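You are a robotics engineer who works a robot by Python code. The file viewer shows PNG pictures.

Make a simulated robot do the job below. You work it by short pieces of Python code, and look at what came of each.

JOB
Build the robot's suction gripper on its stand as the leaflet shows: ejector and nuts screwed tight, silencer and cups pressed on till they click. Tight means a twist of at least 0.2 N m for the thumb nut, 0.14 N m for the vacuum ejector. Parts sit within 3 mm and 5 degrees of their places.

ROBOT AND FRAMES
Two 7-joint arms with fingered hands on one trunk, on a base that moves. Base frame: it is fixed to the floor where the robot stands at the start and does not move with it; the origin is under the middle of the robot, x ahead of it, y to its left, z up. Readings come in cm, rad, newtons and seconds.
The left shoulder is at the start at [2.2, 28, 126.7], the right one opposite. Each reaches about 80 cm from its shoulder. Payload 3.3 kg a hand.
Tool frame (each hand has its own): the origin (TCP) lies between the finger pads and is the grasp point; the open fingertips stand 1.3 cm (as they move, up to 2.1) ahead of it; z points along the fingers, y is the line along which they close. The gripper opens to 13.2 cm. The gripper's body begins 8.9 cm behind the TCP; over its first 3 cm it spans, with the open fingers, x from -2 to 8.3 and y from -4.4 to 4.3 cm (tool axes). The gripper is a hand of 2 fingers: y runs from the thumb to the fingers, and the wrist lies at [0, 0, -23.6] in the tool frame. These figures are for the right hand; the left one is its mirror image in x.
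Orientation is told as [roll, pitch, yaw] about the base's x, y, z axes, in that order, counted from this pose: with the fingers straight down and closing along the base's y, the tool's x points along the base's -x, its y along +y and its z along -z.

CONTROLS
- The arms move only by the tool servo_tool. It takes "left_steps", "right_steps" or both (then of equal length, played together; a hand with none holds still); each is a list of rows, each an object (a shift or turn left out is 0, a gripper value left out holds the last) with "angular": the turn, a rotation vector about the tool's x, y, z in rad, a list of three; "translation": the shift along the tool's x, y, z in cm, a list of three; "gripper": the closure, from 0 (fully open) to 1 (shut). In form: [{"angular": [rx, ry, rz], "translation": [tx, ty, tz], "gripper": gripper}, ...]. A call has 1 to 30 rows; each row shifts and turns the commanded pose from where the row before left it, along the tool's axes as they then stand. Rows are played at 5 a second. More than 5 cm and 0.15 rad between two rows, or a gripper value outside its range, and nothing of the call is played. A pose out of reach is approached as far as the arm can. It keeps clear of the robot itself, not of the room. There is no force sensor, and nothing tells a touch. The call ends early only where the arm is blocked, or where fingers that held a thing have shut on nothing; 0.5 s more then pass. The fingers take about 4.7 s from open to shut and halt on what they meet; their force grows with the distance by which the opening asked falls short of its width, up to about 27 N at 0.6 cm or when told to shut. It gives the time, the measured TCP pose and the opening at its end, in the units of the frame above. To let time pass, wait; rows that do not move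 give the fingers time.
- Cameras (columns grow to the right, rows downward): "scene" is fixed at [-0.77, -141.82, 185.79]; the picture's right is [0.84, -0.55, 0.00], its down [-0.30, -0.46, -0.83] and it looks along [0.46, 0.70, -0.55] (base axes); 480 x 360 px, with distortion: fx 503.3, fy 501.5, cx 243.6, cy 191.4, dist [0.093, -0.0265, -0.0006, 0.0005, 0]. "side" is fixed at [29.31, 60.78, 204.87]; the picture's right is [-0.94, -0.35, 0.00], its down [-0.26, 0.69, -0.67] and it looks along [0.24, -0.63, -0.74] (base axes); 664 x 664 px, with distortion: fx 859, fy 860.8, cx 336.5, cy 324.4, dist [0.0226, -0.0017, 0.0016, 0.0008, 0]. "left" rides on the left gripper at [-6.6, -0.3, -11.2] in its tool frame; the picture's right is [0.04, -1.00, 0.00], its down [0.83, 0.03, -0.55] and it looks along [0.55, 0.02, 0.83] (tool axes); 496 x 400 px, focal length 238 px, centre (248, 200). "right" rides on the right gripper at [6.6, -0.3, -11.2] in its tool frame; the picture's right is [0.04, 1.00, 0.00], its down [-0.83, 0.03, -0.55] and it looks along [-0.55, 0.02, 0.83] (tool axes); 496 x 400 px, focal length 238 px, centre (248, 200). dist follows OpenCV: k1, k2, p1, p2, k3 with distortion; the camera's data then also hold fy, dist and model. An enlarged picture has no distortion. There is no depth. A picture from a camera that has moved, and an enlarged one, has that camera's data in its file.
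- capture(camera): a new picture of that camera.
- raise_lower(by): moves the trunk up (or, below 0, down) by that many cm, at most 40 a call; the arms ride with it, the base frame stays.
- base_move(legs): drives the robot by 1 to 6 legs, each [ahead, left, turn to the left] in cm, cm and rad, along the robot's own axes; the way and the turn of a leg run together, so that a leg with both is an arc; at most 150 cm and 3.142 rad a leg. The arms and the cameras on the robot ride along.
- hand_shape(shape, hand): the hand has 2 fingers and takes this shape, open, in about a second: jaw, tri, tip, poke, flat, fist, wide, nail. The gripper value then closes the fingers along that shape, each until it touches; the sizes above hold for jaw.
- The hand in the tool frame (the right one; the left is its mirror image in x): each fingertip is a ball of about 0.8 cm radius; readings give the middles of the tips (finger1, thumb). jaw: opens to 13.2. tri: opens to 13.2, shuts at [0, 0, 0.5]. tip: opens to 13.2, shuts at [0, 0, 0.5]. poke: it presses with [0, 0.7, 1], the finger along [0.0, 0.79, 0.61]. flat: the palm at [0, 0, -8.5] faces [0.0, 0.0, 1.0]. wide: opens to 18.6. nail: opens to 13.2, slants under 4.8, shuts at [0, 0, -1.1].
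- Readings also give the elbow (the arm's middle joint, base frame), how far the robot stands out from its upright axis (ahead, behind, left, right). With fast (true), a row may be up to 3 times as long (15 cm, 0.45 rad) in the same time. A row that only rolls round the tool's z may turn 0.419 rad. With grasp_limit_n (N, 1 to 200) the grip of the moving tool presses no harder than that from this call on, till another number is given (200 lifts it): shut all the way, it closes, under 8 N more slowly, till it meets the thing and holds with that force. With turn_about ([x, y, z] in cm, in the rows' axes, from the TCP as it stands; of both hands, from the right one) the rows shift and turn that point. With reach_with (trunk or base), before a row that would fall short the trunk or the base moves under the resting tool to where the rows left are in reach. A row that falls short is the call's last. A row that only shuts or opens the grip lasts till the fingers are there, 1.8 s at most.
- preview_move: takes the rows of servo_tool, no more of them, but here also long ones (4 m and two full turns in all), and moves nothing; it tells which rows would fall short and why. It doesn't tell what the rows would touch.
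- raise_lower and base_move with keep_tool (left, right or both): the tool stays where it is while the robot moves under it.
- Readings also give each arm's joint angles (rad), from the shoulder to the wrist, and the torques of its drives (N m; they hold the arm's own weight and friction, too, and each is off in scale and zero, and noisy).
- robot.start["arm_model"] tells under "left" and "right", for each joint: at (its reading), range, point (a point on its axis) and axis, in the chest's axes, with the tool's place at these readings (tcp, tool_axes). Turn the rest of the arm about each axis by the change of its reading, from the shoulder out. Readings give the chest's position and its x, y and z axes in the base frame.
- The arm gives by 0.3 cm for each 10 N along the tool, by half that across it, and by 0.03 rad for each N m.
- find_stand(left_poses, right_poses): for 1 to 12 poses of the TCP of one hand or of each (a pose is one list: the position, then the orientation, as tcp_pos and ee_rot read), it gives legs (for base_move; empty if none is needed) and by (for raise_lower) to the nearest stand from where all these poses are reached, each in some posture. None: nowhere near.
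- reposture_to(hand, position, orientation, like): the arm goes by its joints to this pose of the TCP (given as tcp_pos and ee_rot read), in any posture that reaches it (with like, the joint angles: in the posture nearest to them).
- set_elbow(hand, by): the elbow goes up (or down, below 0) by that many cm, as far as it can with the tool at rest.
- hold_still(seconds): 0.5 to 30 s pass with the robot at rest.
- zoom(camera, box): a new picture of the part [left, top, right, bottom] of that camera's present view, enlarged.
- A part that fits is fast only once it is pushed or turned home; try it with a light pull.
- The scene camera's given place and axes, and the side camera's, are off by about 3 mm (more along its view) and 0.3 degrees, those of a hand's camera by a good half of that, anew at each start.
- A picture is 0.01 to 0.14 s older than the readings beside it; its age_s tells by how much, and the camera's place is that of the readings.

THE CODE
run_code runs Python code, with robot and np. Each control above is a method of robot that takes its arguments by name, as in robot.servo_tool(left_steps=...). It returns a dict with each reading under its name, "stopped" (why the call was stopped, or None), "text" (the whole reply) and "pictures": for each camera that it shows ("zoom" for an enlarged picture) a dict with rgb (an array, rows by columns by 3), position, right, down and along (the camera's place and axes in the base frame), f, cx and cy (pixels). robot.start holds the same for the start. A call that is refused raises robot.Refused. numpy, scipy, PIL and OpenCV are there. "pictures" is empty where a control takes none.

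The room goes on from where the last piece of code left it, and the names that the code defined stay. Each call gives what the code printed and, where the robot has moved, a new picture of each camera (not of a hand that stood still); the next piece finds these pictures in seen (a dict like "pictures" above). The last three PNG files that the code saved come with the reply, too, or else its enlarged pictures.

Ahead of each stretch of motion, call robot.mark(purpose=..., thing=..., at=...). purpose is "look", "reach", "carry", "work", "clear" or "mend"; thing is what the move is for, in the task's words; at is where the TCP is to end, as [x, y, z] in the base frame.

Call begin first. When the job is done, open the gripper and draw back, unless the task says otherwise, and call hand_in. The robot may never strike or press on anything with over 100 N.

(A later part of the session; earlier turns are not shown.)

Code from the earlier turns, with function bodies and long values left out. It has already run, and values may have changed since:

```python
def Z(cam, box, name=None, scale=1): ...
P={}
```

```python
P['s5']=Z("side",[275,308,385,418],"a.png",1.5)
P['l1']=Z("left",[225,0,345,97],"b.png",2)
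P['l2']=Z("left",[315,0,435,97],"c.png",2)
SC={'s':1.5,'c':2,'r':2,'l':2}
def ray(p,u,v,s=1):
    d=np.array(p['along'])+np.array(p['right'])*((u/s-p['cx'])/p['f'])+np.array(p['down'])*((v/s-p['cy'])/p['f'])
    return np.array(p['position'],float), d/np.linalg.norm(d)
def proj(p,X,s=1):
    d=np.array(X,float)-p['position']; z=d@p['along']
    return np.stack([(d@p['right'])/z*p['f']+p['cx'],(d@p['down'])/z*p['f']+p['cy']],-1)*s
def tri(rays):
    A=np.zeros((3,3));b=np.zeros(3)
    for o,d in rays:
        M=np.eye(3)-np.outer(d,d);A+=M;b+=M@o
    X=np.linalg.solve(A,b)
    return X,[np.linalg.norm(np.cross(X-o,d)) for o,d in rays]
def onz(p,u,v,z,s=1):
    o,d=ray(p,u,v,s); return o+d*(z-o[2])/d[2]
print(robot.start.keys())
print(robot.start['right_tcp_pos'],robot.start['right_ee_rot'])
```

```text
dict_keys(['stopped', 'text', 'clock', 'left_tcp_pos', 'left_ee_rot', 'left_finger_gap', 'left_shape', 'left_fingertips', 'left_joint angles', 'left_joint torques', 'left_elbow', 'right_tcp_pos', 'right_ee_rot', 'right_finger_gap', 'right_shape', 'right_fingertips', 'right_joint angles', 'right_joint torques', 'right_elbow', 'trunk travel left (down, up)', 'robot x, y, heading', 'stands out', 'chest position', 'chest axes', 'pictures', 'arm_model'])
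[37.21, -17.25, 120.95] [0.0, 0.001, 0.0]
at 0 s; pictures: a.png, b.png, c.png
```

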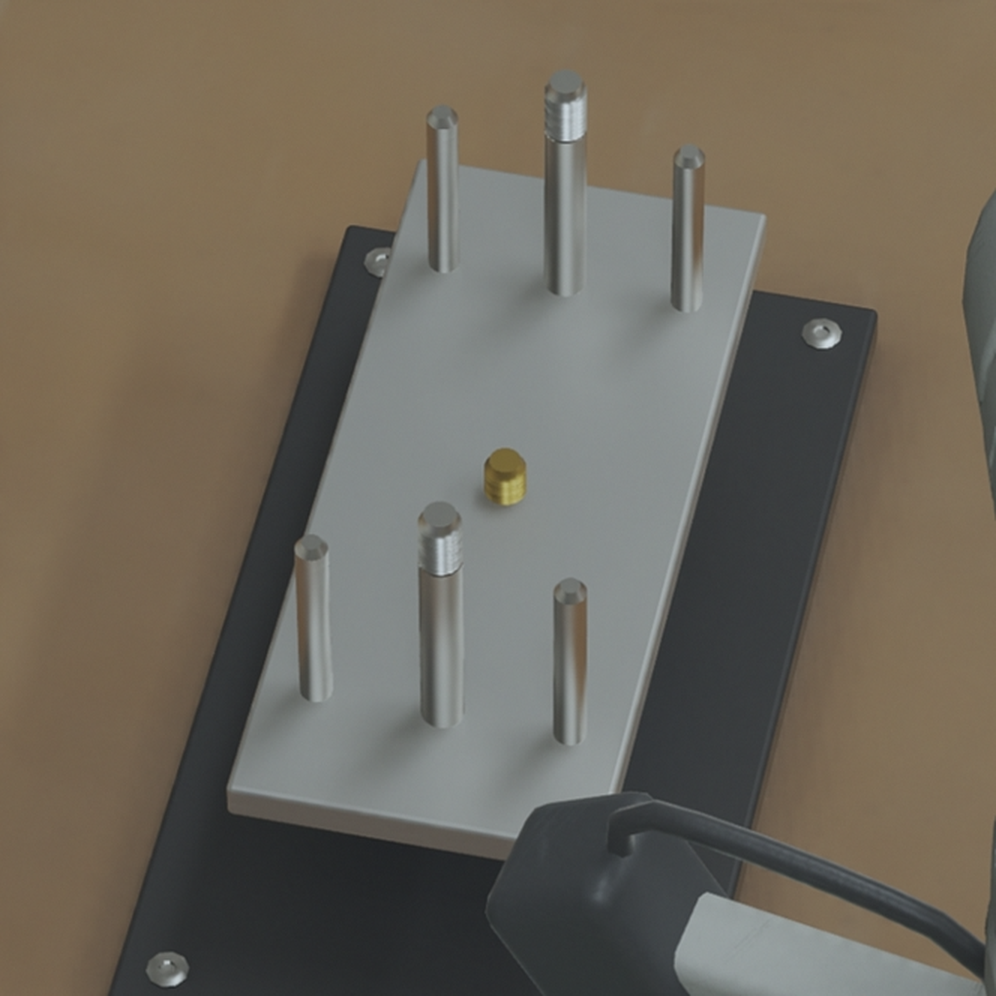

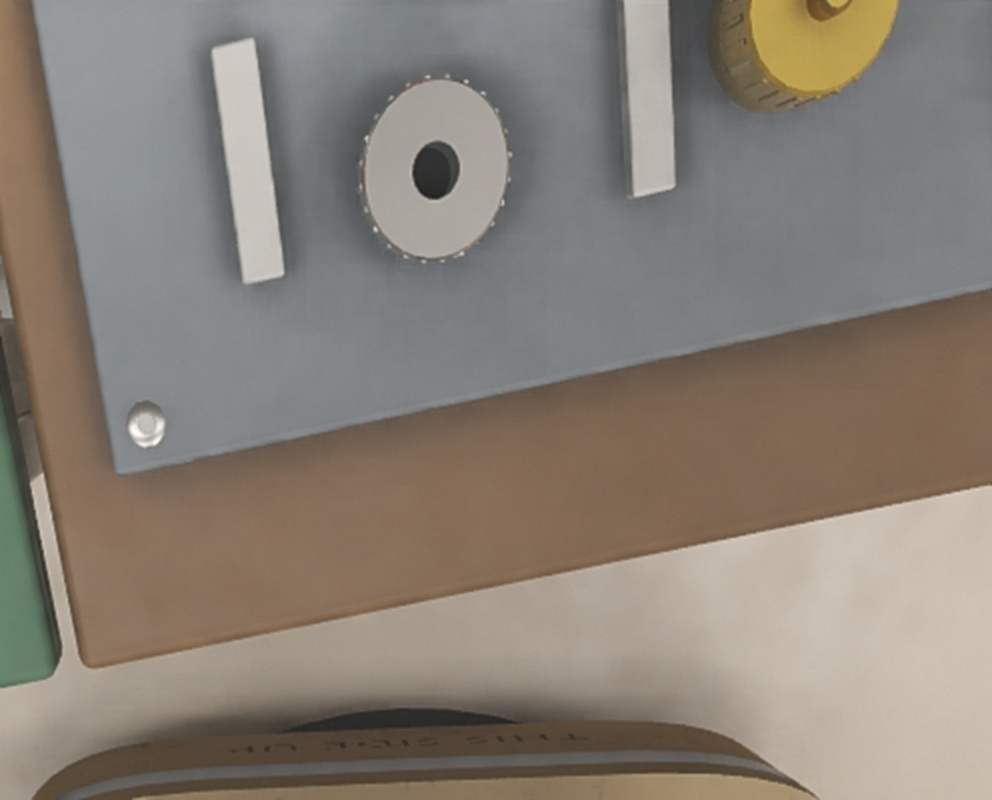

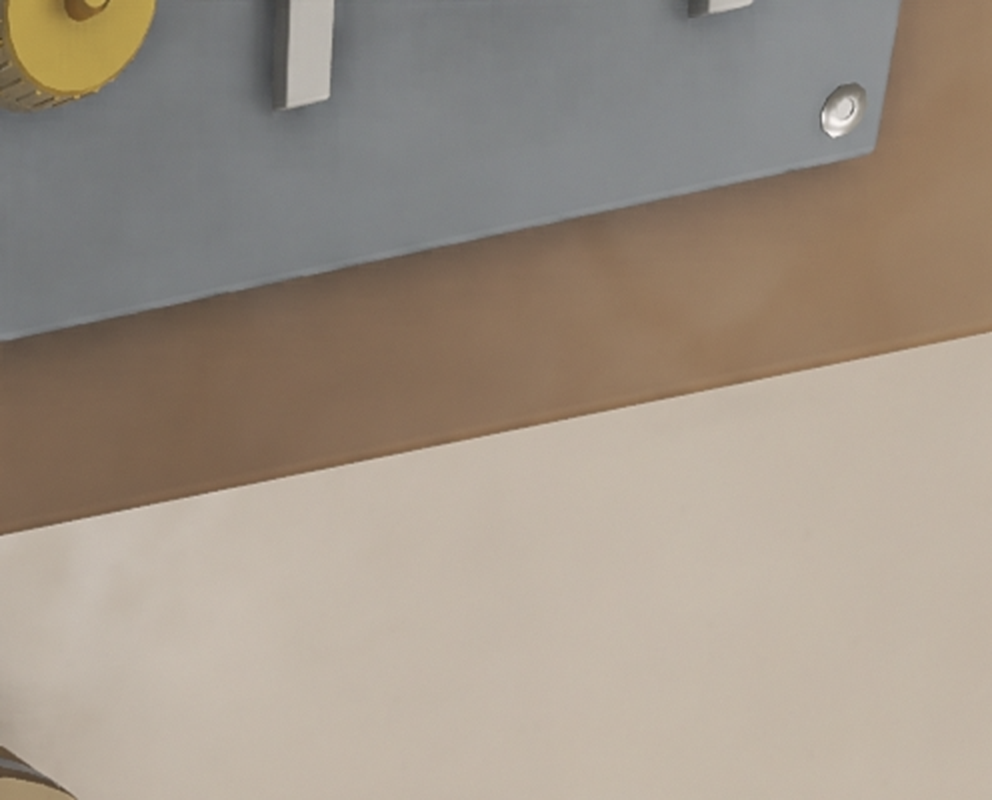

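```python
from scipy.optimize import least_squares
from scipy.spatial.transform import Rotation as Rot
np.set_printoptions(precision=3,suppress=True,linewidth=160)
OBS={
'studL':dict(s5=(440,515),c3=(360,12),r2=(696,616),c2=(656,489)),
'studR':dict(s5=(566,81),c3=(614,183),r2=(181,656),c2=(911,660)),
'pinLn':dict(s5=(570,586),c3=(290,87),r2=(683,479),c2=(587,565)),
'pinLf':dict(s5=(311,543),c3=(431,22),r2=(722,653),c2=(728,500)),
'pinRn':dict(s5=(689,152),c3=(544,263),r2=(165,522)),
'pinRf':dict(s5=(442,113),c3=(686,192),r2=(232,691)),
'brass':dict(s5=(505,460),c3=(489,243),r2=(480,486)),
'plRn':dict(s5=(766,215),c3=(581,460),r2=(99,370)),
'plLf':dict(s5=(228,791),c3=(411,100),r2=(856,550)),
'plLn':dict(c3=(211,193),r2=(813,307)),
'plRf':dict(s5=(420,160),c3=(781,353)),
'bsRn':dict(s5=(822,331),c3=(577,628),r2=(98,225)),
'bsLf':dict(s5=(167,967),r2=(909,464)),
'bsLn':dict(c3=(168,321),r2=(862,156)),
'nutA':dict(s1=(661,433),c1=(572,441),r1=(276,251)),
'nutB':dict(s2=(618,510),c1=(259,253),r1=(721,167),l1=(436,170)),
'ejtip':dict(s1=(592,779),s2=(637,60),c1=(399,261),r1=(539,246)),
'sil':dict(s1=(337,141),c1=(826,358),r1=(185,442),c2=(353,537)),
'spA':dict(s1=(171,654),c1=(641,219),r1=(469,425),c2=(167,399)),
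'spB':dict(s1=(250,920),s2=(294,201),c1=(491,188),r1=(605,356)),
'tsNL':dict(s2=(723,946),c1=(78,249),r1=(906,46),l1=(146,424)),
'tsNR':dict(c1=(574,649),r1=(71,131),l2=(845,108)),
'tsFR':dict(s3=(314,65),c2=(893,462),r1=(118,726)),
'cup1':dict(s3=(408,158),c2=(747,382),r1=(194,714)),
'cup2':dict(s3=(290,488),c2=(606,292),r1=(361,701)),
'cup3':dict(s3=(164,842),s4=(390,168),c2=(472,205),r1=(530,689)),
'cup4':dict(s4=(254,549),c2=(344,123),r1=(700,676)),
'Ac':dict(s4=(927,605),c1=(576,111),c2=(103,291),r1=(685,456)),
'Af':dict(s4=(781,582),c1=(638,84),c2=(165,263),r1=(680,505)),
'An':dict(s2=(31,447),c1=(512,139),c2=(39,319)),
'Atf':dict(s4=(610,510),c1=(704,9),c2=(231,188),r1=(687,581)),
'Atn':dict(s2=(193,426),c1=(435,126)),
'Bc':dict(s3=(625,585),c2=(445,378),r1=(368,581)),
'Bm':dict(s3=(703,482),c2=(469,416),r1=(311,571)),
'Bp':dict(s3=(546,691),c2=(421,340),r1=(425,591)),
'Btm':dict(s3=(747,304),c2=(519,416),r1=(247,597)),
'Btp':dict(s3=(409,748),c2=(417,253),r1=(490,638)),
'Bk1':dict(s3=(876,328),c2=(472,474)),
'Bk2':dict(s3=(469,878),c2=(349,271)),
'Bk3':dict(s3=(912,381),c2=(454,512),r1=(232,511)),
'Bk4':dict(s3=(506,933),c2=(331,307),r1=(528,564)),
'peg1':dict(s1=(247,566),c1=(696,336),r1=(365,387),c2=(222,515)),
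'peg2':dict(s1=(148,929),s2=(193,211),c1=(566,241),r1=(555,372),c2=(93,420)),
'peg3':dict(s4=(816,306),c1=(762,159),r1=(534,524),c2=(288,338)),
}
def adj(p,x):
    R=Rot.from_rotvec(x[3:]).as_matrix()
    q=dict(p); q['position']=np.array(p['position'])+x[:3]
    for k in('right','down','along'): q[k]=R@np.array(p[k])
    return q
names=list(OBS); cams='scrl'
X0=np.array([tri([ray(P[k],*uv,SC[k[0]]) for k,uv in OBS[n].items()])[0] for n in names])
def res(x):
    C={c:x[6*i:6*i+6] for i,c in enumerate(cams)}; X=x[24:].reshape(-1,3); out=[]
    Q={k:adj(P[k],C[k[0]]) for k in P}
    for n,Xn in zip(names,X):
        for k,uv in OBS[n].items(): out+=list((proj(Q[k],Xn,SC[k[0]])-uv)/1.0)
    for c in cams:
        f=1 if c in 'sc' else 0.55
        out+=list(C[c][:3]/(0.25*f))+list(C[c][3:]/(np.radians(0.25)*f))
    return np.array(out)
sol=least_squares(res,np.r_[np.zeros(24),X0.ravel()])
CC={c:sol.x[6*i:6*i+6] for i,c in enumerate(cams)}; W=dict(zip(names,sol.x[24:].reshape(-1,3)))
print('rms',np.sqrt(np.mean(sol.fun**2)))
for c in cams: print(c,CC[c][:3],np.degrees(CC[c][3:]))
for n,x0 in zip(names,X0): print(n,W[n],x0-W[n], np.round([np.linalg.norm(proj(adj(P[k],CC[k[0]]),W[n],SC[k[0]])-uv) for k,uv in OBS[n].items()],1))
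```

```text
rms 0.5660362120382458
s [-0.15  -0.069  0.38 ] [ 0.021  0.069 -0.053]
c [ 0.037  0.036 -0.078] [-0.159  0.26   0.197]
r [0.097 0.105 0.019] [-0.094 -0.128 -0.172]
l [-0.063 -0.095 -0.11 ] [-0.035  0.059  0.039]
studL [ 62.027 -21.589  97.389] [0.513 0.194 0.21 ] [1.1 0.6 1.5 0.6]
studR [ 63.573 -32.239  97.407] [0.502 0.181 0.19 ] [0.5 0.6 0.2 0.4]
pinLn [ 59.642 -21.923  95.993] [0.496 0.196 0.227] [0.7 0.6 0.8 0.3]
pinLf [ 64.388 -21.222  95.983] [0.521 0.196 0.212] [0.5 0.6 0.9 0.2]
pinRn [ 61.216 -32.6    95.974] [0.376 0.164 0.08 ] [0.6 0.5 0.7]
pinRf [ 65.951 -31.887  95.971] [0.399 0.156 0.059] [0.4 0.6 0.9]
brass [ 62.786 -26.885  92.597] [0.381 0.173 0.083] [1.2 0.2 1.4]
plRn [ 60.565 -35.253  91.62 ] [0.377 0.168 0.083] [2.2 1.5 2.4]
plLf [ 65.073 -18.514  91.632] [0.405 0.181 0.087] [1.1 1.  0.6]
plLn [ 58.235 -19.543  91.698] [0.325 0.06  0.282] [0.9 0.7]
plRf [ 67.371 -34.233  91.642] [0.594 0.32  0.28 ] [0.  0.1]
bsRn [ 59.646 -36.439  87.248] [0.358 0.185 0.113] [0.3 0.2 0.4]
bsLf [ 65.957 -17.344  87.245] [ 0.328  0.007 -0.557] [0.1 0.2]
bsLn [ 57.048 -18.664  87.278] [0.294 0.045 0.351] [0.3 0.3]
nutA [51.532 -6.856 88.56 ] [0.341 0.181 0.201] [0.2 0.2 0.4]
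nutB [47.899  7.423 88.569] [0.257 0.148 0.288] [0.3 0.2 0.3 0.2]
ejtip [49.924  1.063 90.972] [0.323 0.219 0.171] [0.2 0.4 0.9 1.6]
sil [58.493 -9.396 90.295] [0.495 0.202 0.276] [0.1 0.4 1.9 1.1]
spA [57.481  0.813 89.958] [0.502 0.207 0.313] [0.  0.2 0.3 0.5]
spB [54.446  4.881 89.966] [0.328 0.223 0.174] [0.5 0.4 0.5 0.5]
tsNL [44.116 12.955 87.065] [0.255 0.124 0.337] [0.5 0.6 0.8 0.5]
tsNR [ 48.059 -14.142  87.085] [0.218 0.105 0.365] [0.2 0.5 0.2]
tsFR [ 76.198 -10.003  86.975] [0.422 0.213 0.066] [1.1 1.2 0.9]
cup1 [72.756 -7.255 89.535] [0.424 0.208 0.083] [0.1 0.3 0.5]
cup2 [71.739 -0.347 89.531] [0.409 0.226 0.104] [0.4 0.2 0.8]
cup3 [70.717  6.571 89.543] [0.347 0.224 0.138] [0.1 0.2 0.4 0.2]
cup4 [69.714 13.481 89.503] [0.392 0.217 0.182] [0.5 0.9 1.3]
Ac [59.513 10.073 88.332] [0.516 0.195 0.356] [0.7 0.7 0.3 2.2]
Af [61.865 10.549 88.341] [0.515 0.219 0.334] [0.5 1.  0.4 1. ]
An [57.147  9.619 88.345] [0.719 0.255 0.555] [0.7 0.9 0.7]
Atf [64.518 11.05  89.924] [0.522 0.225 0.316] [0.  0.7 1.3 2.5]
Atn [54.499  9.094 89.97 ] [0.592 0.289 0.507] [0.  0.1]
Bc [65.776 -1.004 88.805] [0.391 0.211 0.136] [0.1 0.5 0.5]
Bm [65.351 -3.354 88.819] [0.392 0.2   0.133] [0.3 0.3 0.8]
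Bp [66.184  1.363 88.808] [0.392 0.22  0.141] [0.1 0.8 0.9]
Btm [65.644 -6.144 90.227] [0.396 0.214 0.109] [0.3 0.3 0.6]
Btp [67.427  3.872 90.217] [0.391 0.229 0.131] [0.2 0.4 1. ]
Bk1 [63.593 -6.984 89.365] [0.581 0.307 0.416] [0.5 0.8]
Bk2 [65.736  5.322 89.385] [0.586 0.268 0.49 ] [0.4 0.8]
Bk3 [62.93  -6.861 88.211] [0.394 0.222 0.129] [0.6 1.2 2.1]
Bk4 [65.097  5.478 88.218] [0.391 0.214 0.168] [0.7 0.6 0.9]
peg1 [57.482 -2.448 87.591] [0.497 0.203 0.314] [0.1 0.4 0.5 0.2]
peg2 [56.484  4.477 87.587] [0.456 0.228 0.312] [0.4 0.8 0.3 1.3 0.6]
peg3 [63.594  5.496 87.593] [0.523 0.225 0.309] [0.3 0.6 0.9 0.2]
at 0 s; pictures: none, as the robot has not moved
```

```python
Z("scene",[70,50,170,160],"a.png",2)
Z("scene",[0,0,240,360],"b.png",2)
Z("side",[330,380,664,664],"c.png",1.3)
TH=0.145
def ps(n,dz=0,yaw=TH): return [*map(float,W[n]+[0,0,dz]),0,0,yaw]
allp=[ps('cup1',-1),ps('cup4',-1),ps('nutB',-1),ps('nutA',-1),ps('studR',2),[68.6,-31.5,100,0,0,TH],[58.5,-33,100,0,0,TH],ps('brass',2)]
for kw in ('right_poses','left_poses'):
    r=robot.find_stand(**{kw:allp}); print(kw,r['text'])
r=robot.find_stand(right_poses=[ps('ejtip',-1),ps('brass',2),ps('sil',-1)]);print(r['text'])
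```

```text
right_poses legs: [[7.5, 7.5, 0.0], [0.0, 0.0, 1.047]]
by: 0.0
left_poses legs: [[22.5, -30.0, 0.0], [0.0, 0.0, -0.262]]
by: 0.0
legs: [[15.0, 0.0, 0.0]]
by: -10.0
at 0 s; pictures: scene, side, a.png, b.png, c.png
```

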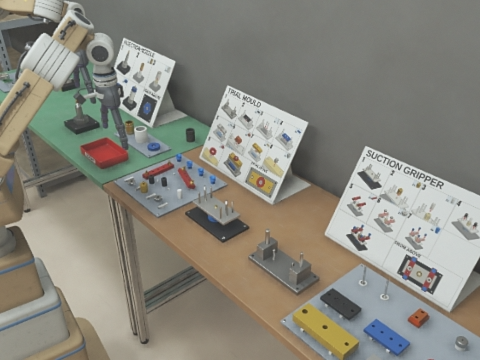

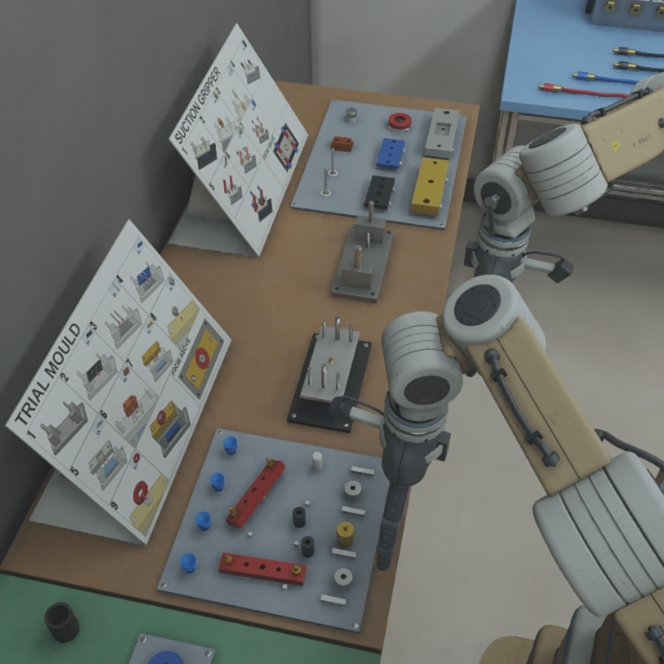

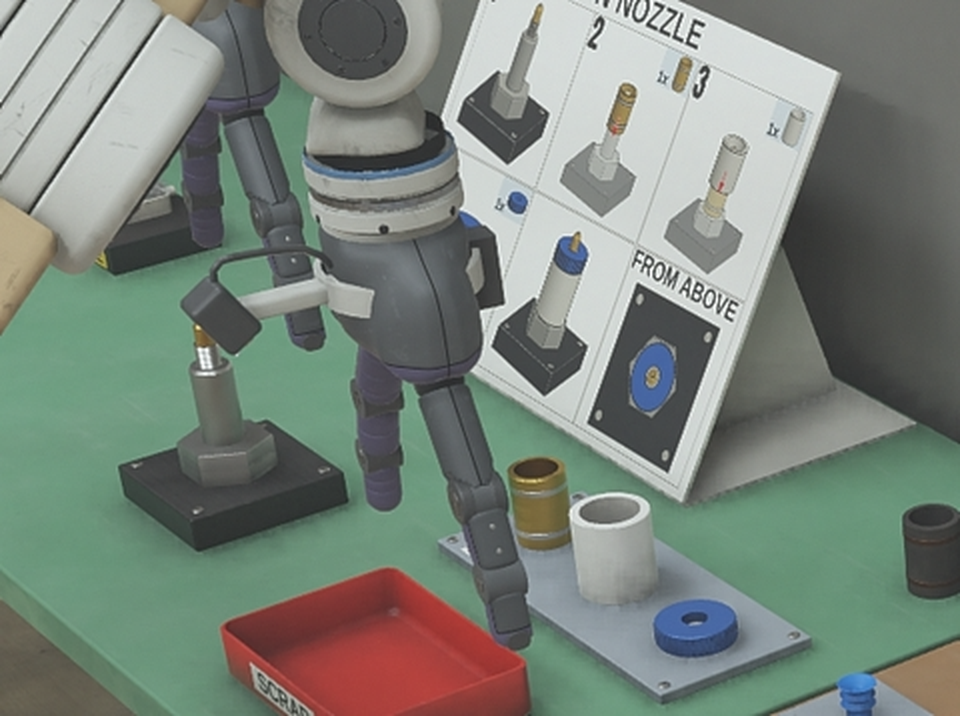

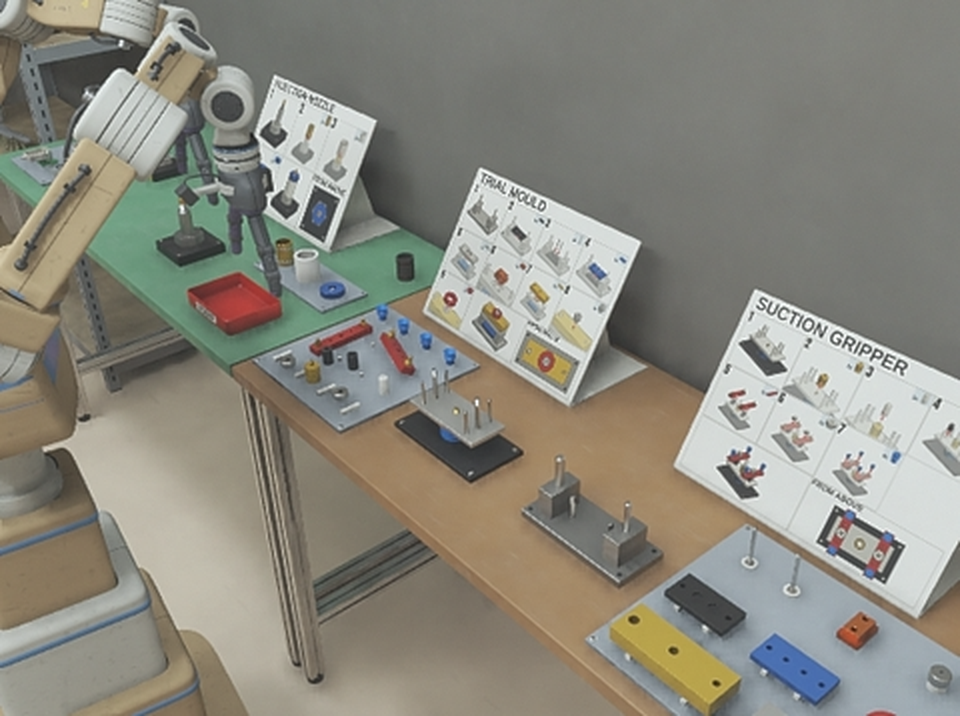

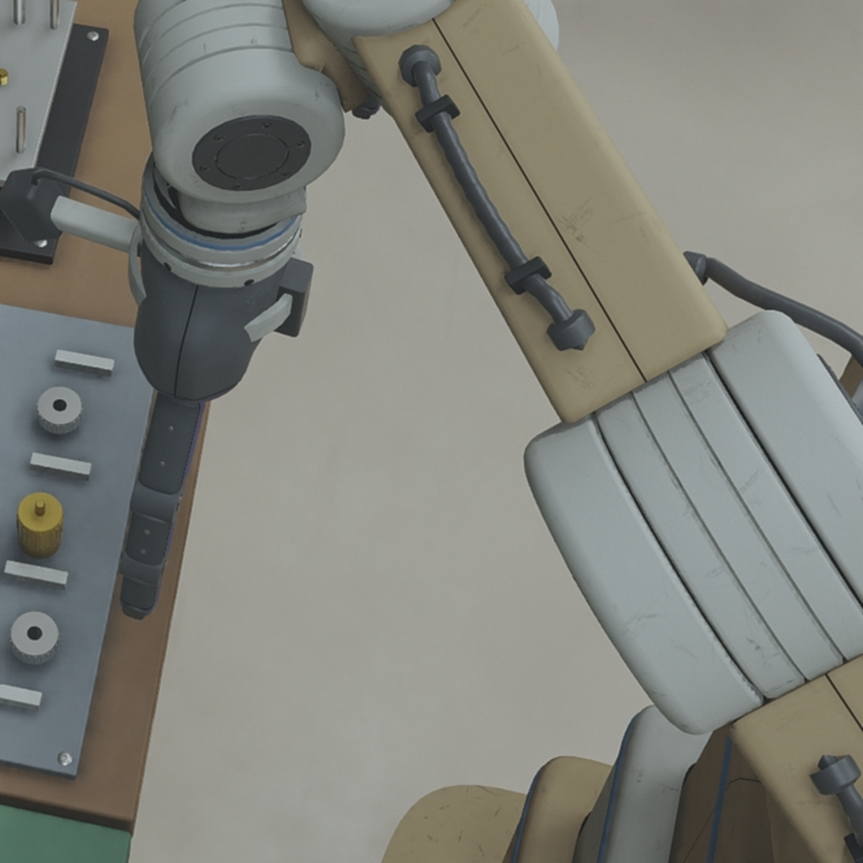

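```python
AM=robot.start['arm_model']
def fk(q,hand='right',full=False):
    m=AM[hand]; R=np.eye(3); t=np.zeros(3); pts=[];axs=[]
    for i in range(7):
        a=np.array(m['axis'][i]); a/=np.linalg.norm(a); p=np.array(m['point'][i])
        pts.append(R@p+t); axs.append(R@a)
        Ri=Rot.from_rotvec(a*(q[i]-m['at'][i])).as_matrix()
        t=t+R@(p-Ri@p); R=R@Ri
    T=R@np.array(m['tcp'])+t; A=R@np.array(m['tool_axes']).T
    return (T,A,np.array(pts),np.array(axs)) if full else (T,A)
R0=np.diag([-1.,1,-1])
def RM(rpy): return Rot.from_euler('xyz',rpy).as_matrix()@R0
def RPY(R): return Rot.from_matrix(R@R0).as_euler('xyz')
def ik(T,A,q0,hand='right',it=60):
    lim=np.array(AM[hand]['range']); q=np.array(q0,float); mid=lim.mean(1); half=(lim[:,1]-lim[:,0])/2
    for k in range(it):
        t,a,pts,axs=fk(q,hand,True)
        e=np.r_[(T-t)/30,Rot.from_matrix(A@a.T).as_rotvec()]
        J=np.vstack([np.cross(axs,t-pts).T/30,axs.T])
        Jp=J.T@np.linalg.inv(J@J.T+1e-3*np.eye(6))
        g=-((q-mid)/half)**5; g[6]=0
        dq=Jp@e+(np.eye(7)-Jp@J)@g*(0.15 if k<it-10 else 0)
        dq*=min(1,0.25/(np.abs(dq).max()+1e-9))
        q=np.clip(q+dq,lim[:,0],lim[:,1])
    t,a,pts,axs=fk(q,hand,True)
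    return q,np.linalg.norm(T-t)+30*np.linalg.norm(Rot.from_matrix(A@a.T).as_rotvec()),pts
tg={'ej':[49.9,1.1,89.5],'brass':[62.8,-26.9,94.5],'nutB':[47.9,7.4,88.5],'nutA':[51.5,-6.9,88.5],'cup1':[72.8,-7.3,89],'cup4':[69.7,13.5,89],'Rf':[68.6,-31.5,99],'Rfh':[68.6,-31.5,105],'Rn':[58.5,-33,99],'studL':[62,-21.6,98]}
def test(b,dz,hand='right'):
    Rb=Rot.from_euler('z',b[2]).as_matrix(); c=np.array([b[0],b[1],126.65+dz])+Rb@[0.6,0,0]
    print('base',b,dz,'shoulder',c+Rb@AM[hand]['point'][1])
    q=AM[hand]['at']
    for n,x in tg.items():
        q,e,pts=ik(Rb.T@(np.array(x)-c),Rb.T@RM([0,0,TH]),q,hand)
        print('  ',n,np.round(q,2),round(e,2),'elbow',np.round(c+Rb@pts[3]))
test([8,5,1.0],0); test([12,5,0.8],-8); test([12,3,0.9],-15)
pl=robot.start['pictures']['left']
for uv,z in [((224,105),25),((330,103),25),((276,87),25),((276,85),3),((240,119),45),((320,117),45),((250,147),65),((322,147),65)]: print(uv,z,onz(pl,*uv,z))
pr=robot.start['pictures']['right']
print('legs',onz(pr,308,77,0),onz(pr,322,73,0),onz(pr,62,107,0))
print('edge',onz(pr,0,151,86.3),onz(pr,418,105,86.3), 'leaflet', onz(pr,197,261,86.5),onz(pr,352,255,86.5))
```

```text
base [8, 5, 1.0] 0 shoulder [ 32.698  -8.303 126.75 ]
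   ej [ 1.49  1.3  -1.89  2.48 -1.34 -0.32  2.  ] 0.0 elbow [ 61. -15. 125.]
   brass [ 0.83  2.24 -1.6   1.9  -0.84  0.22  0.59] 0.0 elbow [ 47. -31. 137.]
   nutB [ 1.54  0.99 -1.97  2.37 -1.27 -0.31  2.18] 0.0 elbow [ 62.  -6. 125.]
   nutA [ 0.86  1.69 -1.43  2.48 -1.14 -0.39  1.57] 0.0 elbow [ 57. -24. 127.]
   cup1 [ 0.96  1.53 -1.25  1.46 -1.29  0.01  0.79] 0.0 elbow [ 59. -21. 125.]
   cup4 [ 1.54  0.94 -1.87  1.27 -1.26  0.08  1.19] 0.0 elbow [ 62.  -4. 125.]
   Rf [ 0.67  2.19 -1.46  1.53 -0.9   0.5   0.4 ] 0.0 elbow [ 49. -29. 138.]
   Rfh [ 0.5   2.31 -1.34  1.54 -0.89  0.65  0.41] 0.0 elbow [ 48. -28. 142.]
   Rn [ 0.68  2.47 -1.7   1.94 -0.65  0.37  0.46] 0.0 elbow [ 42. -31. 143.]
   studL [ 0.63  2.29 -1.34  2.09 -0.83  0.24  0.82] 0.0 elbow [ 47. -29. 141.]
base [12, 5, 0.8] -8 shoulder [ 33.562 -12.945 118.75 ]
   ej [ 2.    0.89 -2.06  2.51 -1.27  0.03  2.27] 2.73 elbow [ 62. -14. 126.]
   brass [ 0.54  2.26 -0.99  2.08 -1.01  0.35  0.77] 0.0 elbow [ 46. -35. 134.]
   nutB [-1.09  2.57  0.93  2.39 -1.03  0.03  2.37] 0.9 elbow [ 60.  -6. 129.]
   nutA [-0.56  2.19  0.17  2.51 -0.89 -0.11  1.92] 9.07 elbow [ 58. -21. 132.]
   cup1 [-0.71  2.19  0.15  1.7  -0.86  0.38  1.2 ] 0.0 elbow [ 60. -20. 130.]
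   cup4 [-1.15  2.57  0.72  1.36 -1.    0.47  1.48] 3.86 elbow [ 61.  -6. 127.]
   Rf [ 1.57  2.57  1.5   0.03 -1.47 -2.01 -0.02] 109.69 elbow [ 25. -41. 119.]
   Rfh [ 1.47  2.57  1.66  0.03 -1.47 -2.01 -0.07] 108.06 elbow [ 25. -41. 121.]
   Rn [ 1.51  2.57  1.55  0.03 -1.47 -2.01 -0.2 ] 100.03 elbow [ 25. -41. 120.]
   studL [ 1.77  2.57  1.56  0.03 -1.47 -2.01  0.09] 119.54 elbow [ 26. -41. 114.]
base [12, 3, 0.9] -15 shoulder [ 35.246 -12.702 111.75 ]
   ej [ 2.32  0.98 -1.99  2.51 -1.32  0.38  2.39] 8.42 elbow [ 62. -16. 123.]
   brass [ 2.46  0.87  1.62  1.44 -1.47  2.01 -2.08] 48.39 elbow [ 61. -20. 125.]
   nutB [ 2.97  1.96 -1.66  2.51 -1.47  1.8  -3.  ] 71.2 elbow [ 56. -31. 104.]
   nutA [ 2.42  1.31 -2.05  2.51 -1.47  0.5  -3.  ] 46.03 elbow [ 61. -24. 118.]
   cup1 [ 2.97  0.46 -2.57  1.77 -0.24  1.54 -3.  ] 68.24 elbow [ 48. -14. 138.]
   cup4 [ 2.65  0.15 -2.57  1.87 -0.14  0.93 -3.  ] 51.93 elbow [ 47.  -2. 136.]
   Rf [ 2.97  0.67 -2.57  2.51 -1.14  0.73 -3.  ] 66.92 elbow [ 52. -18. 135.]
   Rfh [ 2.97  1.31 -2.57  2.29 -1.47  0.97 -3.  ] 84.51 elbow [ 59. -27. 120.]
   Rn [ 2.97  1.26 -2.57  2.27 -1.47  1.09 -3.  ] 80.86 elbow [ 59. -26. 122.]
   studL [ 2.97  0.93 -2.57  1.91 -1.47  1.05 -3.  ] 80.04 elbow [ 56. -22. 130.]
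(224, 105) 25 [23.128 23.525 25.   ]
(330, 103) 25 [ 22.132 -22.161  25.   ]
(276, 87) 25 [29.358  1.222 25.   ]
(276, 85) 3 [26.991 -0.95   3.   ]
(240, 119) 45 [22.197 16.054 45.   ]
(320, 117) 45 [ 21.758 -12.962  45.   ]
(250, 147) 65 [19.096 12.627 65.   ]
(322, 147) 65 [18.242 -9.037 65.   ]
legs [43.935 12.65   0.   ] [41.906 19.203  0.   ] [  63.376 -114.613    0.   ]
edge [ 51.097 -67.091  86.3  ] [38.894 13.71  86.3  ] leaflet [ 81.6   -29.613  86.5  ] [77.497 12.515 86.5  ]
at 0 s; pictures: none, as the robot has not moved
```

```python
pa=Z("scene",[100,290,190,358],"a.png",2)
pb=Z("right",[220,0,420,125],"b.png",2)
pc=Z("left",[190,70,370,270],"c.png",2)
```

```text
at 0 s; pictures: a.png, b.png, c.png
```

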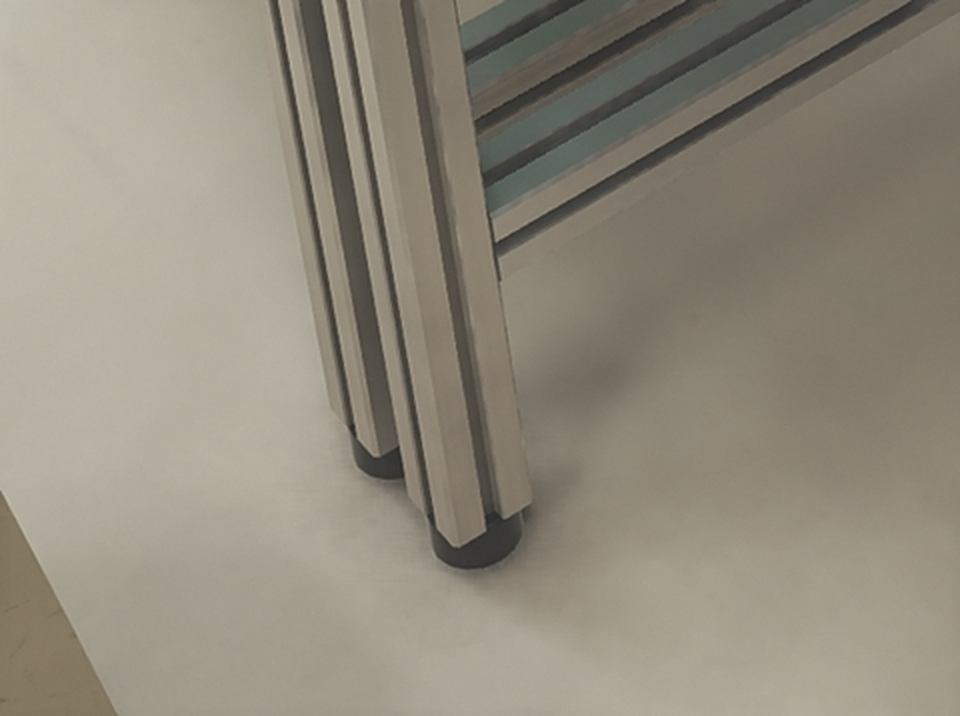

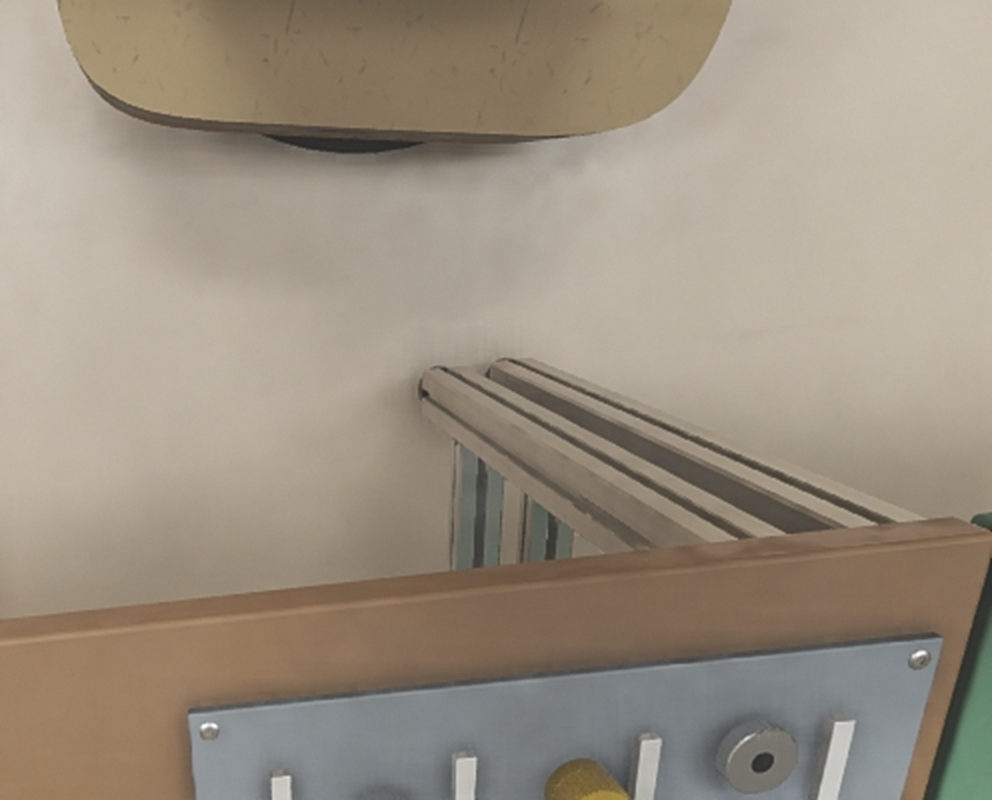

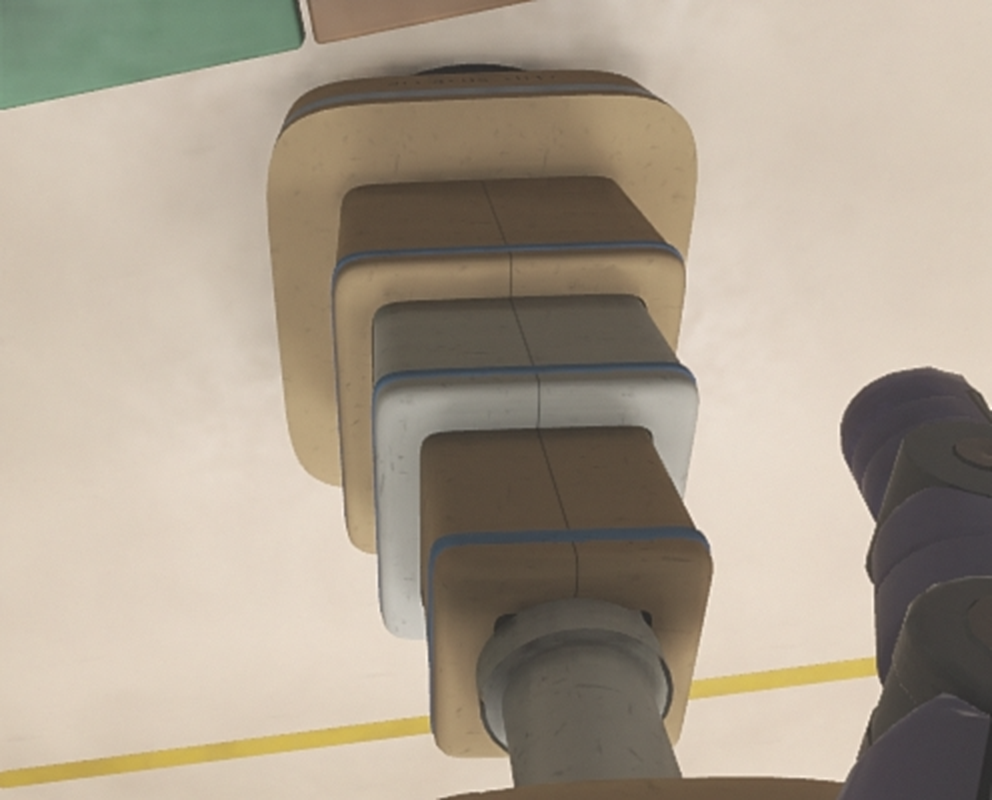

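```python
print(onz(adj(pa,CC['c']),457,547,2,2),onz(adj(pa,CC['c']),378,458,2,2),onz(pb,424,370,2,2),onz(pb,528,357,2,2))
for uv in [(275,140),(300,113),(350,104),(490,98),(630,97),(680,115),(697,160)]: X=onz(pc,*uv,22,2); print(X,np.hypot(X[0],X[1]))
def score(b,dz,verbose=False):
    Rb=Rot.from_euler('z',b[2]).as_matrix(); c=np.array([b[0],b[1],126.65+dz])+Rb@[0.6,0,0]
    lim=np.array(AM['right']['range']); m=9
    for n,x in tg.items():
        q,e,pts=ik(Rb.T@(np.array(x)-c),Rb.T@RM([0,0,TH]),[1.3,1.3,-1.6,1.8,-1.2,0.1,1.],it=40)
        mm=np.minimum(q-lim[:,0],lim[:,1]-q); mm[3]=min(mm[3],(q[3]-0.45)); mm[4]+=0.15
        m=min(m,mm.min() if e<0.1 else -e)
        if verbose: print('  ',n,np.round(q,2),round(e,2),'elbow',np.round(c+Rb@pts[3]))
        if m<-2 and not verbose: break
    return m
out=[]
import time; t=time.time()
for bx,by in [(8,5),(9,0),(11,-4),(13,-8),(6,8),(6,3),(16,-13)]:
    for h in (0.55,0.7,0.85,1.0):
        for dz in (0,-6):
            out.append((score([bx,by,h],dz),bx,by,h,dz))
out.sort(reverse=True); print(np.array(out[:14]),time.time()-t)
```

```text
[43.494 10.842  2.   ] [42.559 17.211  2.   ] [42.753 10.789  2.   ] [41.216 20.703  2.   ]
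[22.487 23.507 22.   ] 32.53092170985236
[25.177 20.507 22.   ] 32.47218132890166
[25.876 14.989 22.   ] 29.904111072248337
[25.878 -0.234 22.   ] 25.87922028566932
[ 25.376 -15.408  22.   ] 29.68722069029579
[ 23.32  -21.084  22.   ] 31.438081825419758
[ 18.481 -23.657  22.   ] 30.020232525375523
[[  0.197   6.      8.      0.85    0.   ]
 [  0.161   9.      0.      0.85    0.   ]
 [  0.139   8.      5.      0.85    0.   ]
 [  0.115   6.      3.      1.      0.   ]
 [  0.079   6.      3.      0.85    0.   ]
 [  0.066  11.     -4.      0.85    0.   ]
 [  0.054   6.      8.      1.      0.   ]
 [  0.05   13.     -8.      1.      0.   ]
 [  0.031   9.      0.      1.      0.   ]
 [  0.031  11.     -4.      1.      0.   ]
 [  0.028   8.      5.      1.      0.   ]
 [ -1.731   6.      8.      0.85   -6.   ]
 [ -2.46   16.    -13.      1.     -6.   ]
 [ -2.557   8.      5.      0.85   -6.   ]] 5.5533294677734375
at 0 s; pictures: none, as the robot has not moved
```

```python
score([6.5,5,0.87],0,True)
def rows_between(T,A,wps):
    rows=[]
    for (T2,A2) in wps:
        rows.append({'translation':list(map(float,A.T@(T2-T))),'angular':list(map(float,Rot.from_matrix(A.T@A2).as_rotvec()))}); T,A=T2,A2
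    return rows
def prev_from(b,seq,hand='right'):
    Rb=Rot.from_euler('z',b[2]).as_matrix(); o=np.array([b[0],b[1],0])
    wps=[(Rb.T@(np.array(x)-o),Rb.T@RM([0,0,y])) for x,y in seq]
    rows=rows_between(np.array(robot.start[hand+'_tcp_pos']),RM(robot.start[hand+'_ee_rot']),wps)
    return robot.preview_move(**{hand+'_steps':rows})
up=lambda n,z:[tg[n][0],tg[n][1],z]
seq=[(up('ej',100),TH),(tg['ej'],TH),(up('ej',103),TH),(up('brass',103),TH),(tg['brass'],TH),(up('brass',103),TH),(up('nutB',100),TH),(tg['nutB'],TH),(up('nutB',102),TH),(up('studL',102),TH),(up('nutA',100),TH),(tg['nutA'],TH),(up('nutA',102),TH),(up('Rn',104),TH),(up('cup4',96),TH),(tg['cup4'],TH),(up('cup4',96),TH),(tg['Rfh'],TH),(up('cup1',100),TH),(tg['cup1'],TH)]
r=prev_from([6.5,5,0.87],seq); print(r['text']); print(r.keys())
r=prev_from([24,-32,-0.1],seq,'left'); print(r['text'])
```

```text
ej [ 1.55  1.13 -1.9   2.3  -1.31 -0.23  1.87] 0.0 elbow [ 58. -16. 126.]
   brass [ 0.76  2.01 -1.31  1.8  -1.03  0.2   0.61] 0.0 elbow [ 46. -34. 134.]
   nutB [ 1.57  0.85 -1.96  2.17 -1.25 -0.21  2.01] 0.0 elbow [ 58.  -8. 126.]
   nutA [ 1.19  1.47 -1.58  2.33 -1.31 -0.29  1.55] 0.0 elbow [ 55. -26. 125.]
   cup1 [ 1.46  1.23 -1.76  1.19 -1.29  0.07  0.7 ] 0.0 elbow [ 57. -19. 125.]
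   cup4 [ 1.52  0.61 -1.9   0.82 -1.28  0.21  0.98] 0.0 elbow [ 57.  -1. 125.]
   Rf [ 0.44  1.99 -1.04  1.39 -1.08  0.47  0.37] 0.0 elbow [ 49. -31. 136.]
   Rfh [ 0.26  2.15 -0.94  1.41 -1.04  0.64  0.4 ] 0.0 elbow [ 48. -29. 141.]
   Rn [ 0.78  2.27 -1.4   1.87 -0.98  0.32  0.47] 0.0 elbow [ 40. -36. 139.]
   studL [ 0.57  2.04 -1.    1.96 -1.08  0.23  0.83] 0.0 elbow [ 47. -32. 137.]
Traceback (most recent call last):
  File "code13", line 14, in <module>
    r=prev_from([6.5,5,0.87],seq); print(r['text']); print(r.keys())
  File "code13", line 11, in prev_from
    return robot.preview_move(**{hand+'_steps':rows})
           ~~~~~~~~~~~~~~~~~~^^^^^^^^^^^^^^^^^^^^^^^^
Refused: row 19 goes too far
at 0 s; pictures: scene, side
```

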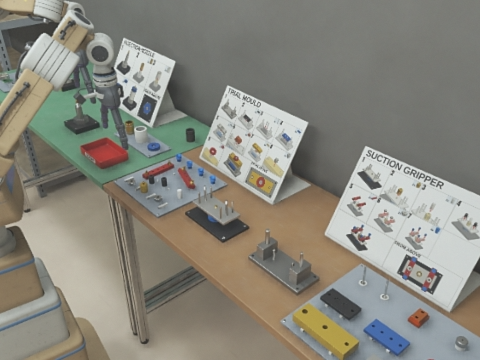

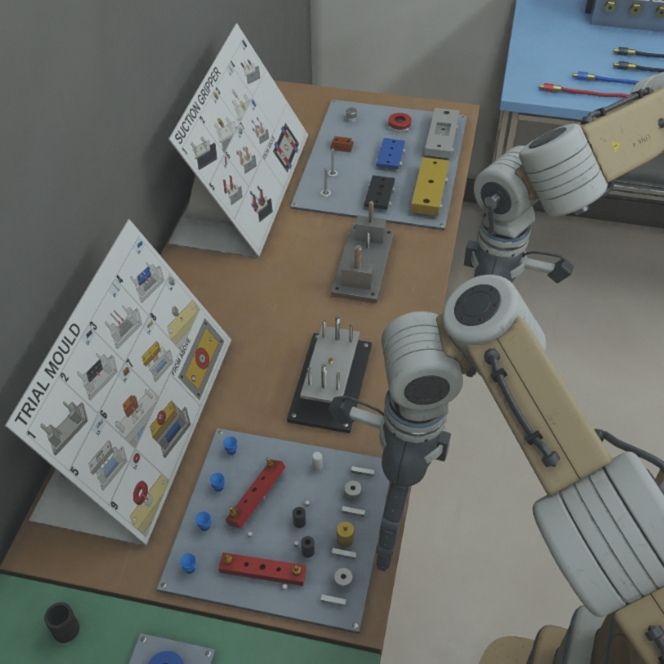

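```python
r=prev_from([6.5,5,0.87],seq[:18]); print(r['text']); print(r.keys())
r=prev_from([24,-32,-0.1],seq[:18],'left'); print(r['text'])
b=[6.5,5,0.87]
for y0,y1 in [(1.7,-1.5),(2.8,-2.0)]:
    s2=[(up('ej',100),TH),(up('brass',103),TH),(tg['brass'],TH),(tg['brass'],y0),(tg['brass'],TH),(tg['brass'],y1),(tg['brass'],TH)]
    print(prev_from(b,s2)['text'])
```

```text
right hand would fall short: row 4, 5, 6, 7, 10, 11, 12, 13, 14, 15, 18 (row 4: joint 3, 4, 5 at its end (1 is at the shoulder); short by 24.9 cm and 0.0 rad; another posture of the arm reaches the last pose; with reach_with the robot looks for a place from which the rows are in reach)
right fingertips at the last pose, as now bent (base frame): [[16.8, -65.5, 104.4], [7.0, -76.5, 104.4]]
dict_keys(['stopped', 'text', 'right hand would fall short', 'right fingertips at the last pose, as now bent (base frame)', 'pictures'])
left hand would fall short: row 1, 2, 3, 4, 7, 8, 9, 10, 13 (row 1: joint 3, 4 at its end (1 is at the shoulder); short by 5.7 cm and 0.035 rad; another posture of the arm reaches the last pose; with reach_with the robot looks for a place from which the rows are in reach)
left fingertips at the last pose, as now bent (base frame): [[42.5, 12.2, 104.7], [46.1, -2.2, 104.7]]
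right hand would fall short: row 2, 3, 4, 5, 6, 7 (row 2: joint 3, 4, 5 at its end (1 is at the shoulder); short by 24.4 cm and 0.0 rad; another posture of the arm reaches the last pose; with reach_with the robot looks for a place from which the rows are in reach)
right fingertips at the last pose, as now bent (base frame): [[16.6, -58.1, 93.9], [6.8, -69.1, 93.9]]
right hand would fall short: row 2, 3, 4, 5, 6, 7 (row 2: joint 3, 4, 5 at its end (1 is at the shoulder); short by 24.4 cm and 0.0 rad; another posture of the arm reaches the last pose; with reach_with the robot looks for a place from which the rows are in reach)
right fingertips at the last pose, as now bent (base frame): [[16.6, -58.1, 93.9], [6.8, -69.1, 93.9]]
at 0 s; pictures: scene, side
```

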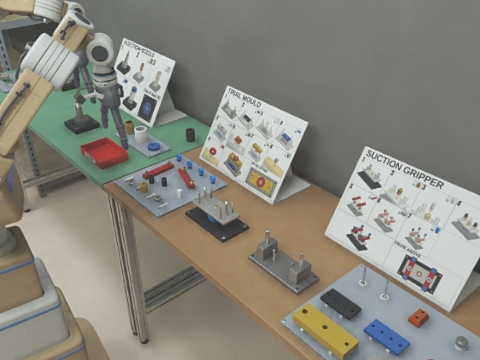

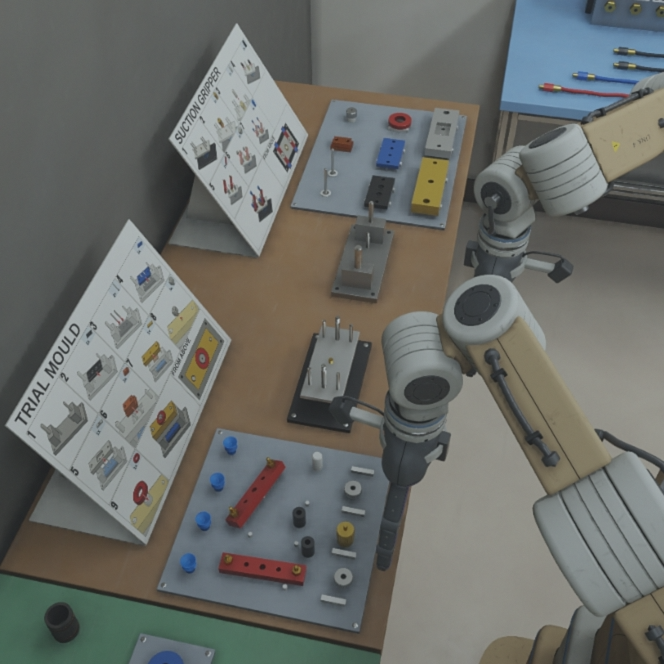

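```python
t=time.time()
for b in [[20,-32,-0.1],[18,-30,-0.2],[16,-28,-0.3],[22,-28,0.0],[22,-26,0.0],[24,-28,0.145],[20,-25,-0.1],[14,-26,-0.45],[12,-24,-0.6],[20,-36,-0.2],[18,-36,-0.35]]:
    r=prev_from(b,seq[:18],'left'); print('L',b,r.get('left hand would fall short'))
for b in [[6,5,0.5],[8,0,0.5],[8,0,0.7],[11,-5,0.4],[11,-5,0.6],[16,-13,0.3],[16,-13,0.5],[6,8,0.7]]:
    r=prev_from(b,seq[:18]); print('R',b,r.get('right hand would fall short'))
print(time.time()-t)
```

```text
L [20, -32, -0.1] row 18 (row 18: the arm would meet the robot's body; short by 2.1 cm and 0.0 rad; no clear posture reaches the last pose from here; it does with the base 10.0 cm ahead and 0.0 to the left; it does with the tool turned by [-0.262, -0.07, 0.0] rad about the base axes; with reach_with the robot looks for a place from which the rows are in reach)
L [18, -30, -0.2] row 7, 9, 18 (row 7: joint 3, 5 at its end (1 is at the shoulder); short by 1.0 cm and 0.0 rad; another posture of the arm reaches the last pose; with reach_with the robot looks for a place from which the rows are in reach)
L [16, -28, -0.3] row 7, 8, 9 (row 7: joint 3, 4, 5 at its end (1 is at the shoulder); short by 2.7 cm and 0.0 rad; another posture of the arm reaches the last pose; with reach_with the robot looks for a place from which the rows are in reach)
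L [22, -28, 0.0] row 14, 18 (row 14: the arm would meet the robot's body; short by 3.4 cm and 0.0 rad; no clear posture reaches the last pose from here; it does with the base 0.0 cm ahead and -10.0 to the left; it does with the tool turned by [-0.262, -0.035, 0.0] rad about the base axes; with reach_with the robot looks for a place from which the rows are in reach)
L [22, -26, 0.0] row 4, 5, 6, 14, 15, 18 (row 4: the arm would meet the robot's body; short by 1.7 cm and 0.0 rad; no clear posture reaches the last pose from here; it does with the base 7.1 cm ahead and -7.1 to the left; it does with the tool turned by [-0.524, -0.07, 0.0] rad about the base axes; with reach_with the robot looks for a place from which the rows are in reach)
L [24, -28, 0.145] row 4, 5, 6, 14, 15, 18 (row 4: the arm would meet the robot's body; short by 4.2 cm and 0.0 rad; no clear posture reaches the last pose from here; it does with the base 0.0 cm ahead and -20.0 to the left; it does with the tool turned by [-0.524, 0.0, 0.0] rad about the base axes; with reach_with the robot looks for a place from which the rows are in reach)
L [20, -25, -0.1] row 14, 18 (row 14: the arm would meet the robot's body; short by 4.0 cm and 0.0 rad; no clear posture reaches the last pose from here; it does with the base 0.0 cm ahead and -10.0 to the left; it does with the tool turned by [-0.262, -0.07, 0.0] rad about the base axes; with reach_with the robot looks for a place from which the rows are in reach)
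L [14, -26, -0.45] row 1, 2, 3, 7, 8, 9, 10 (row 1: joint 3, 4 at its end (1 is at the shoulder); short by 8.9 cm and 0.14 rad; another posture of the arm reaches the last pose; with reach_with the robot looks for a place from which the rows are in reach)
L [12, -24, -0.6] row 1, 2, 3, 4, 7, 8, 9, 10, 11, 13 (row 1: joint 3, 4 at its end (1 is at the shoulder); short by 14.6 cm and 0.244 rad; another posture of the arm reaches the last pose; with reach_with the robot looks for a place from which the rows are in reach)
L [20, -36, -0.2] row 1, 3, 7, 8, 9, 10 (row 1: joint 3, 5 at its end (1 is at the shoulder); short by 1.1 cm and 0.0 rad; another posture of the arm reaches the last pose; with reach_with the robot looks for a place from which the rows are in reach)
L [18, -36, -0.35] row 1, 2, 3, 4, 7, 8, 9, 10, 11, 12, 13, 14 (row 1: joint 3, 4 at its end (1 is at the shoulder); short by 13.8 cm and 0.157 rad; another posture of the arm reaches the last pose; with reach_with the robot looks for a place from which the rows are in reach)
R [6, 5, 0.5] row 14, 15, 16, 17, 18 (row 14: joint 3, 5 at its end (1 is at the shoulder); short by 9.6 cm and 0.0 rad; another posture of the arm reaches the last pose; with reach_with the robot looks for a place from which the rows are in reach)
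R [8, 0, 0.5] row 14, 15, 16, 17, 18 (row 14: joint 3, 5 at its end (1 is at the shoulder); short by 5.3 cm and 0.0 rad; another posture of the arm reaches the last pose; with reach_with the robot looks for a place from which the rows are in reach)
R [8, 0, 0.7] row 4, 5, 6, 7, 10, 14, 15, 16, 17, 18 (row 4: joint 3, 5 at its end (1 is at the shoulder); short by 11.0 cm and 0.0 rad; another posture of the arm reaches the last pose; with reach_with the robot looks for a place from which the rows are in reach)
R [11, -5, 0.4] row 15, 16, 17, 18 (row 15: joint 3 at its end (1 is at the shoulder); short by 13.4 cm and 0.0 rad; another posture of the arm reaches the last pose; with reach_with the robot looks for a place from which the rows are in reach)
R [11, -5, 0.6] row 14, 15, 16, 17, 18 (row 14: joint 3, 5 at its end (1 is at the shoulder); short by 7.2 cm and 0.0 rad; another posture of the arm reaches the last pose; with reach_with the robot looks for a place from which the rows are in reach)
R [16, -13, 0.3] row 1, 2, 3, 7, 8, 9, 10, 15, 16, 17, 18 (row 1: the arm would meet the robot's body; short by 3.7 cm and 0.017 rad; another posture of the arm reaches the last pose; with reach_with the robot looks for a place from which the rows are in reach)
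R [16, -13, 0.5] row 7, 8, 9, 15, 16, 17, 18 (row 7: the arm would meet the robot's body; short by 2.3 cm and 0.0 rad; another posture of the arm reaches the last pose; with reach_with the robot looks for a place from which the rows are in reach)
R [6, 8, 0.7] row 4, 5, 6, 7, 10, 11, 14, 15, 18 (row 4: joint 3, 5 at its end (1 is at the shoulder); short by 19.9 cm and 0.0 rad; another posture of the arm reaches the last pose; with reach_with the robot looks for a place from which the rows are in reach)
54.4365713596344
at 0 s; pictures: scene, side
```

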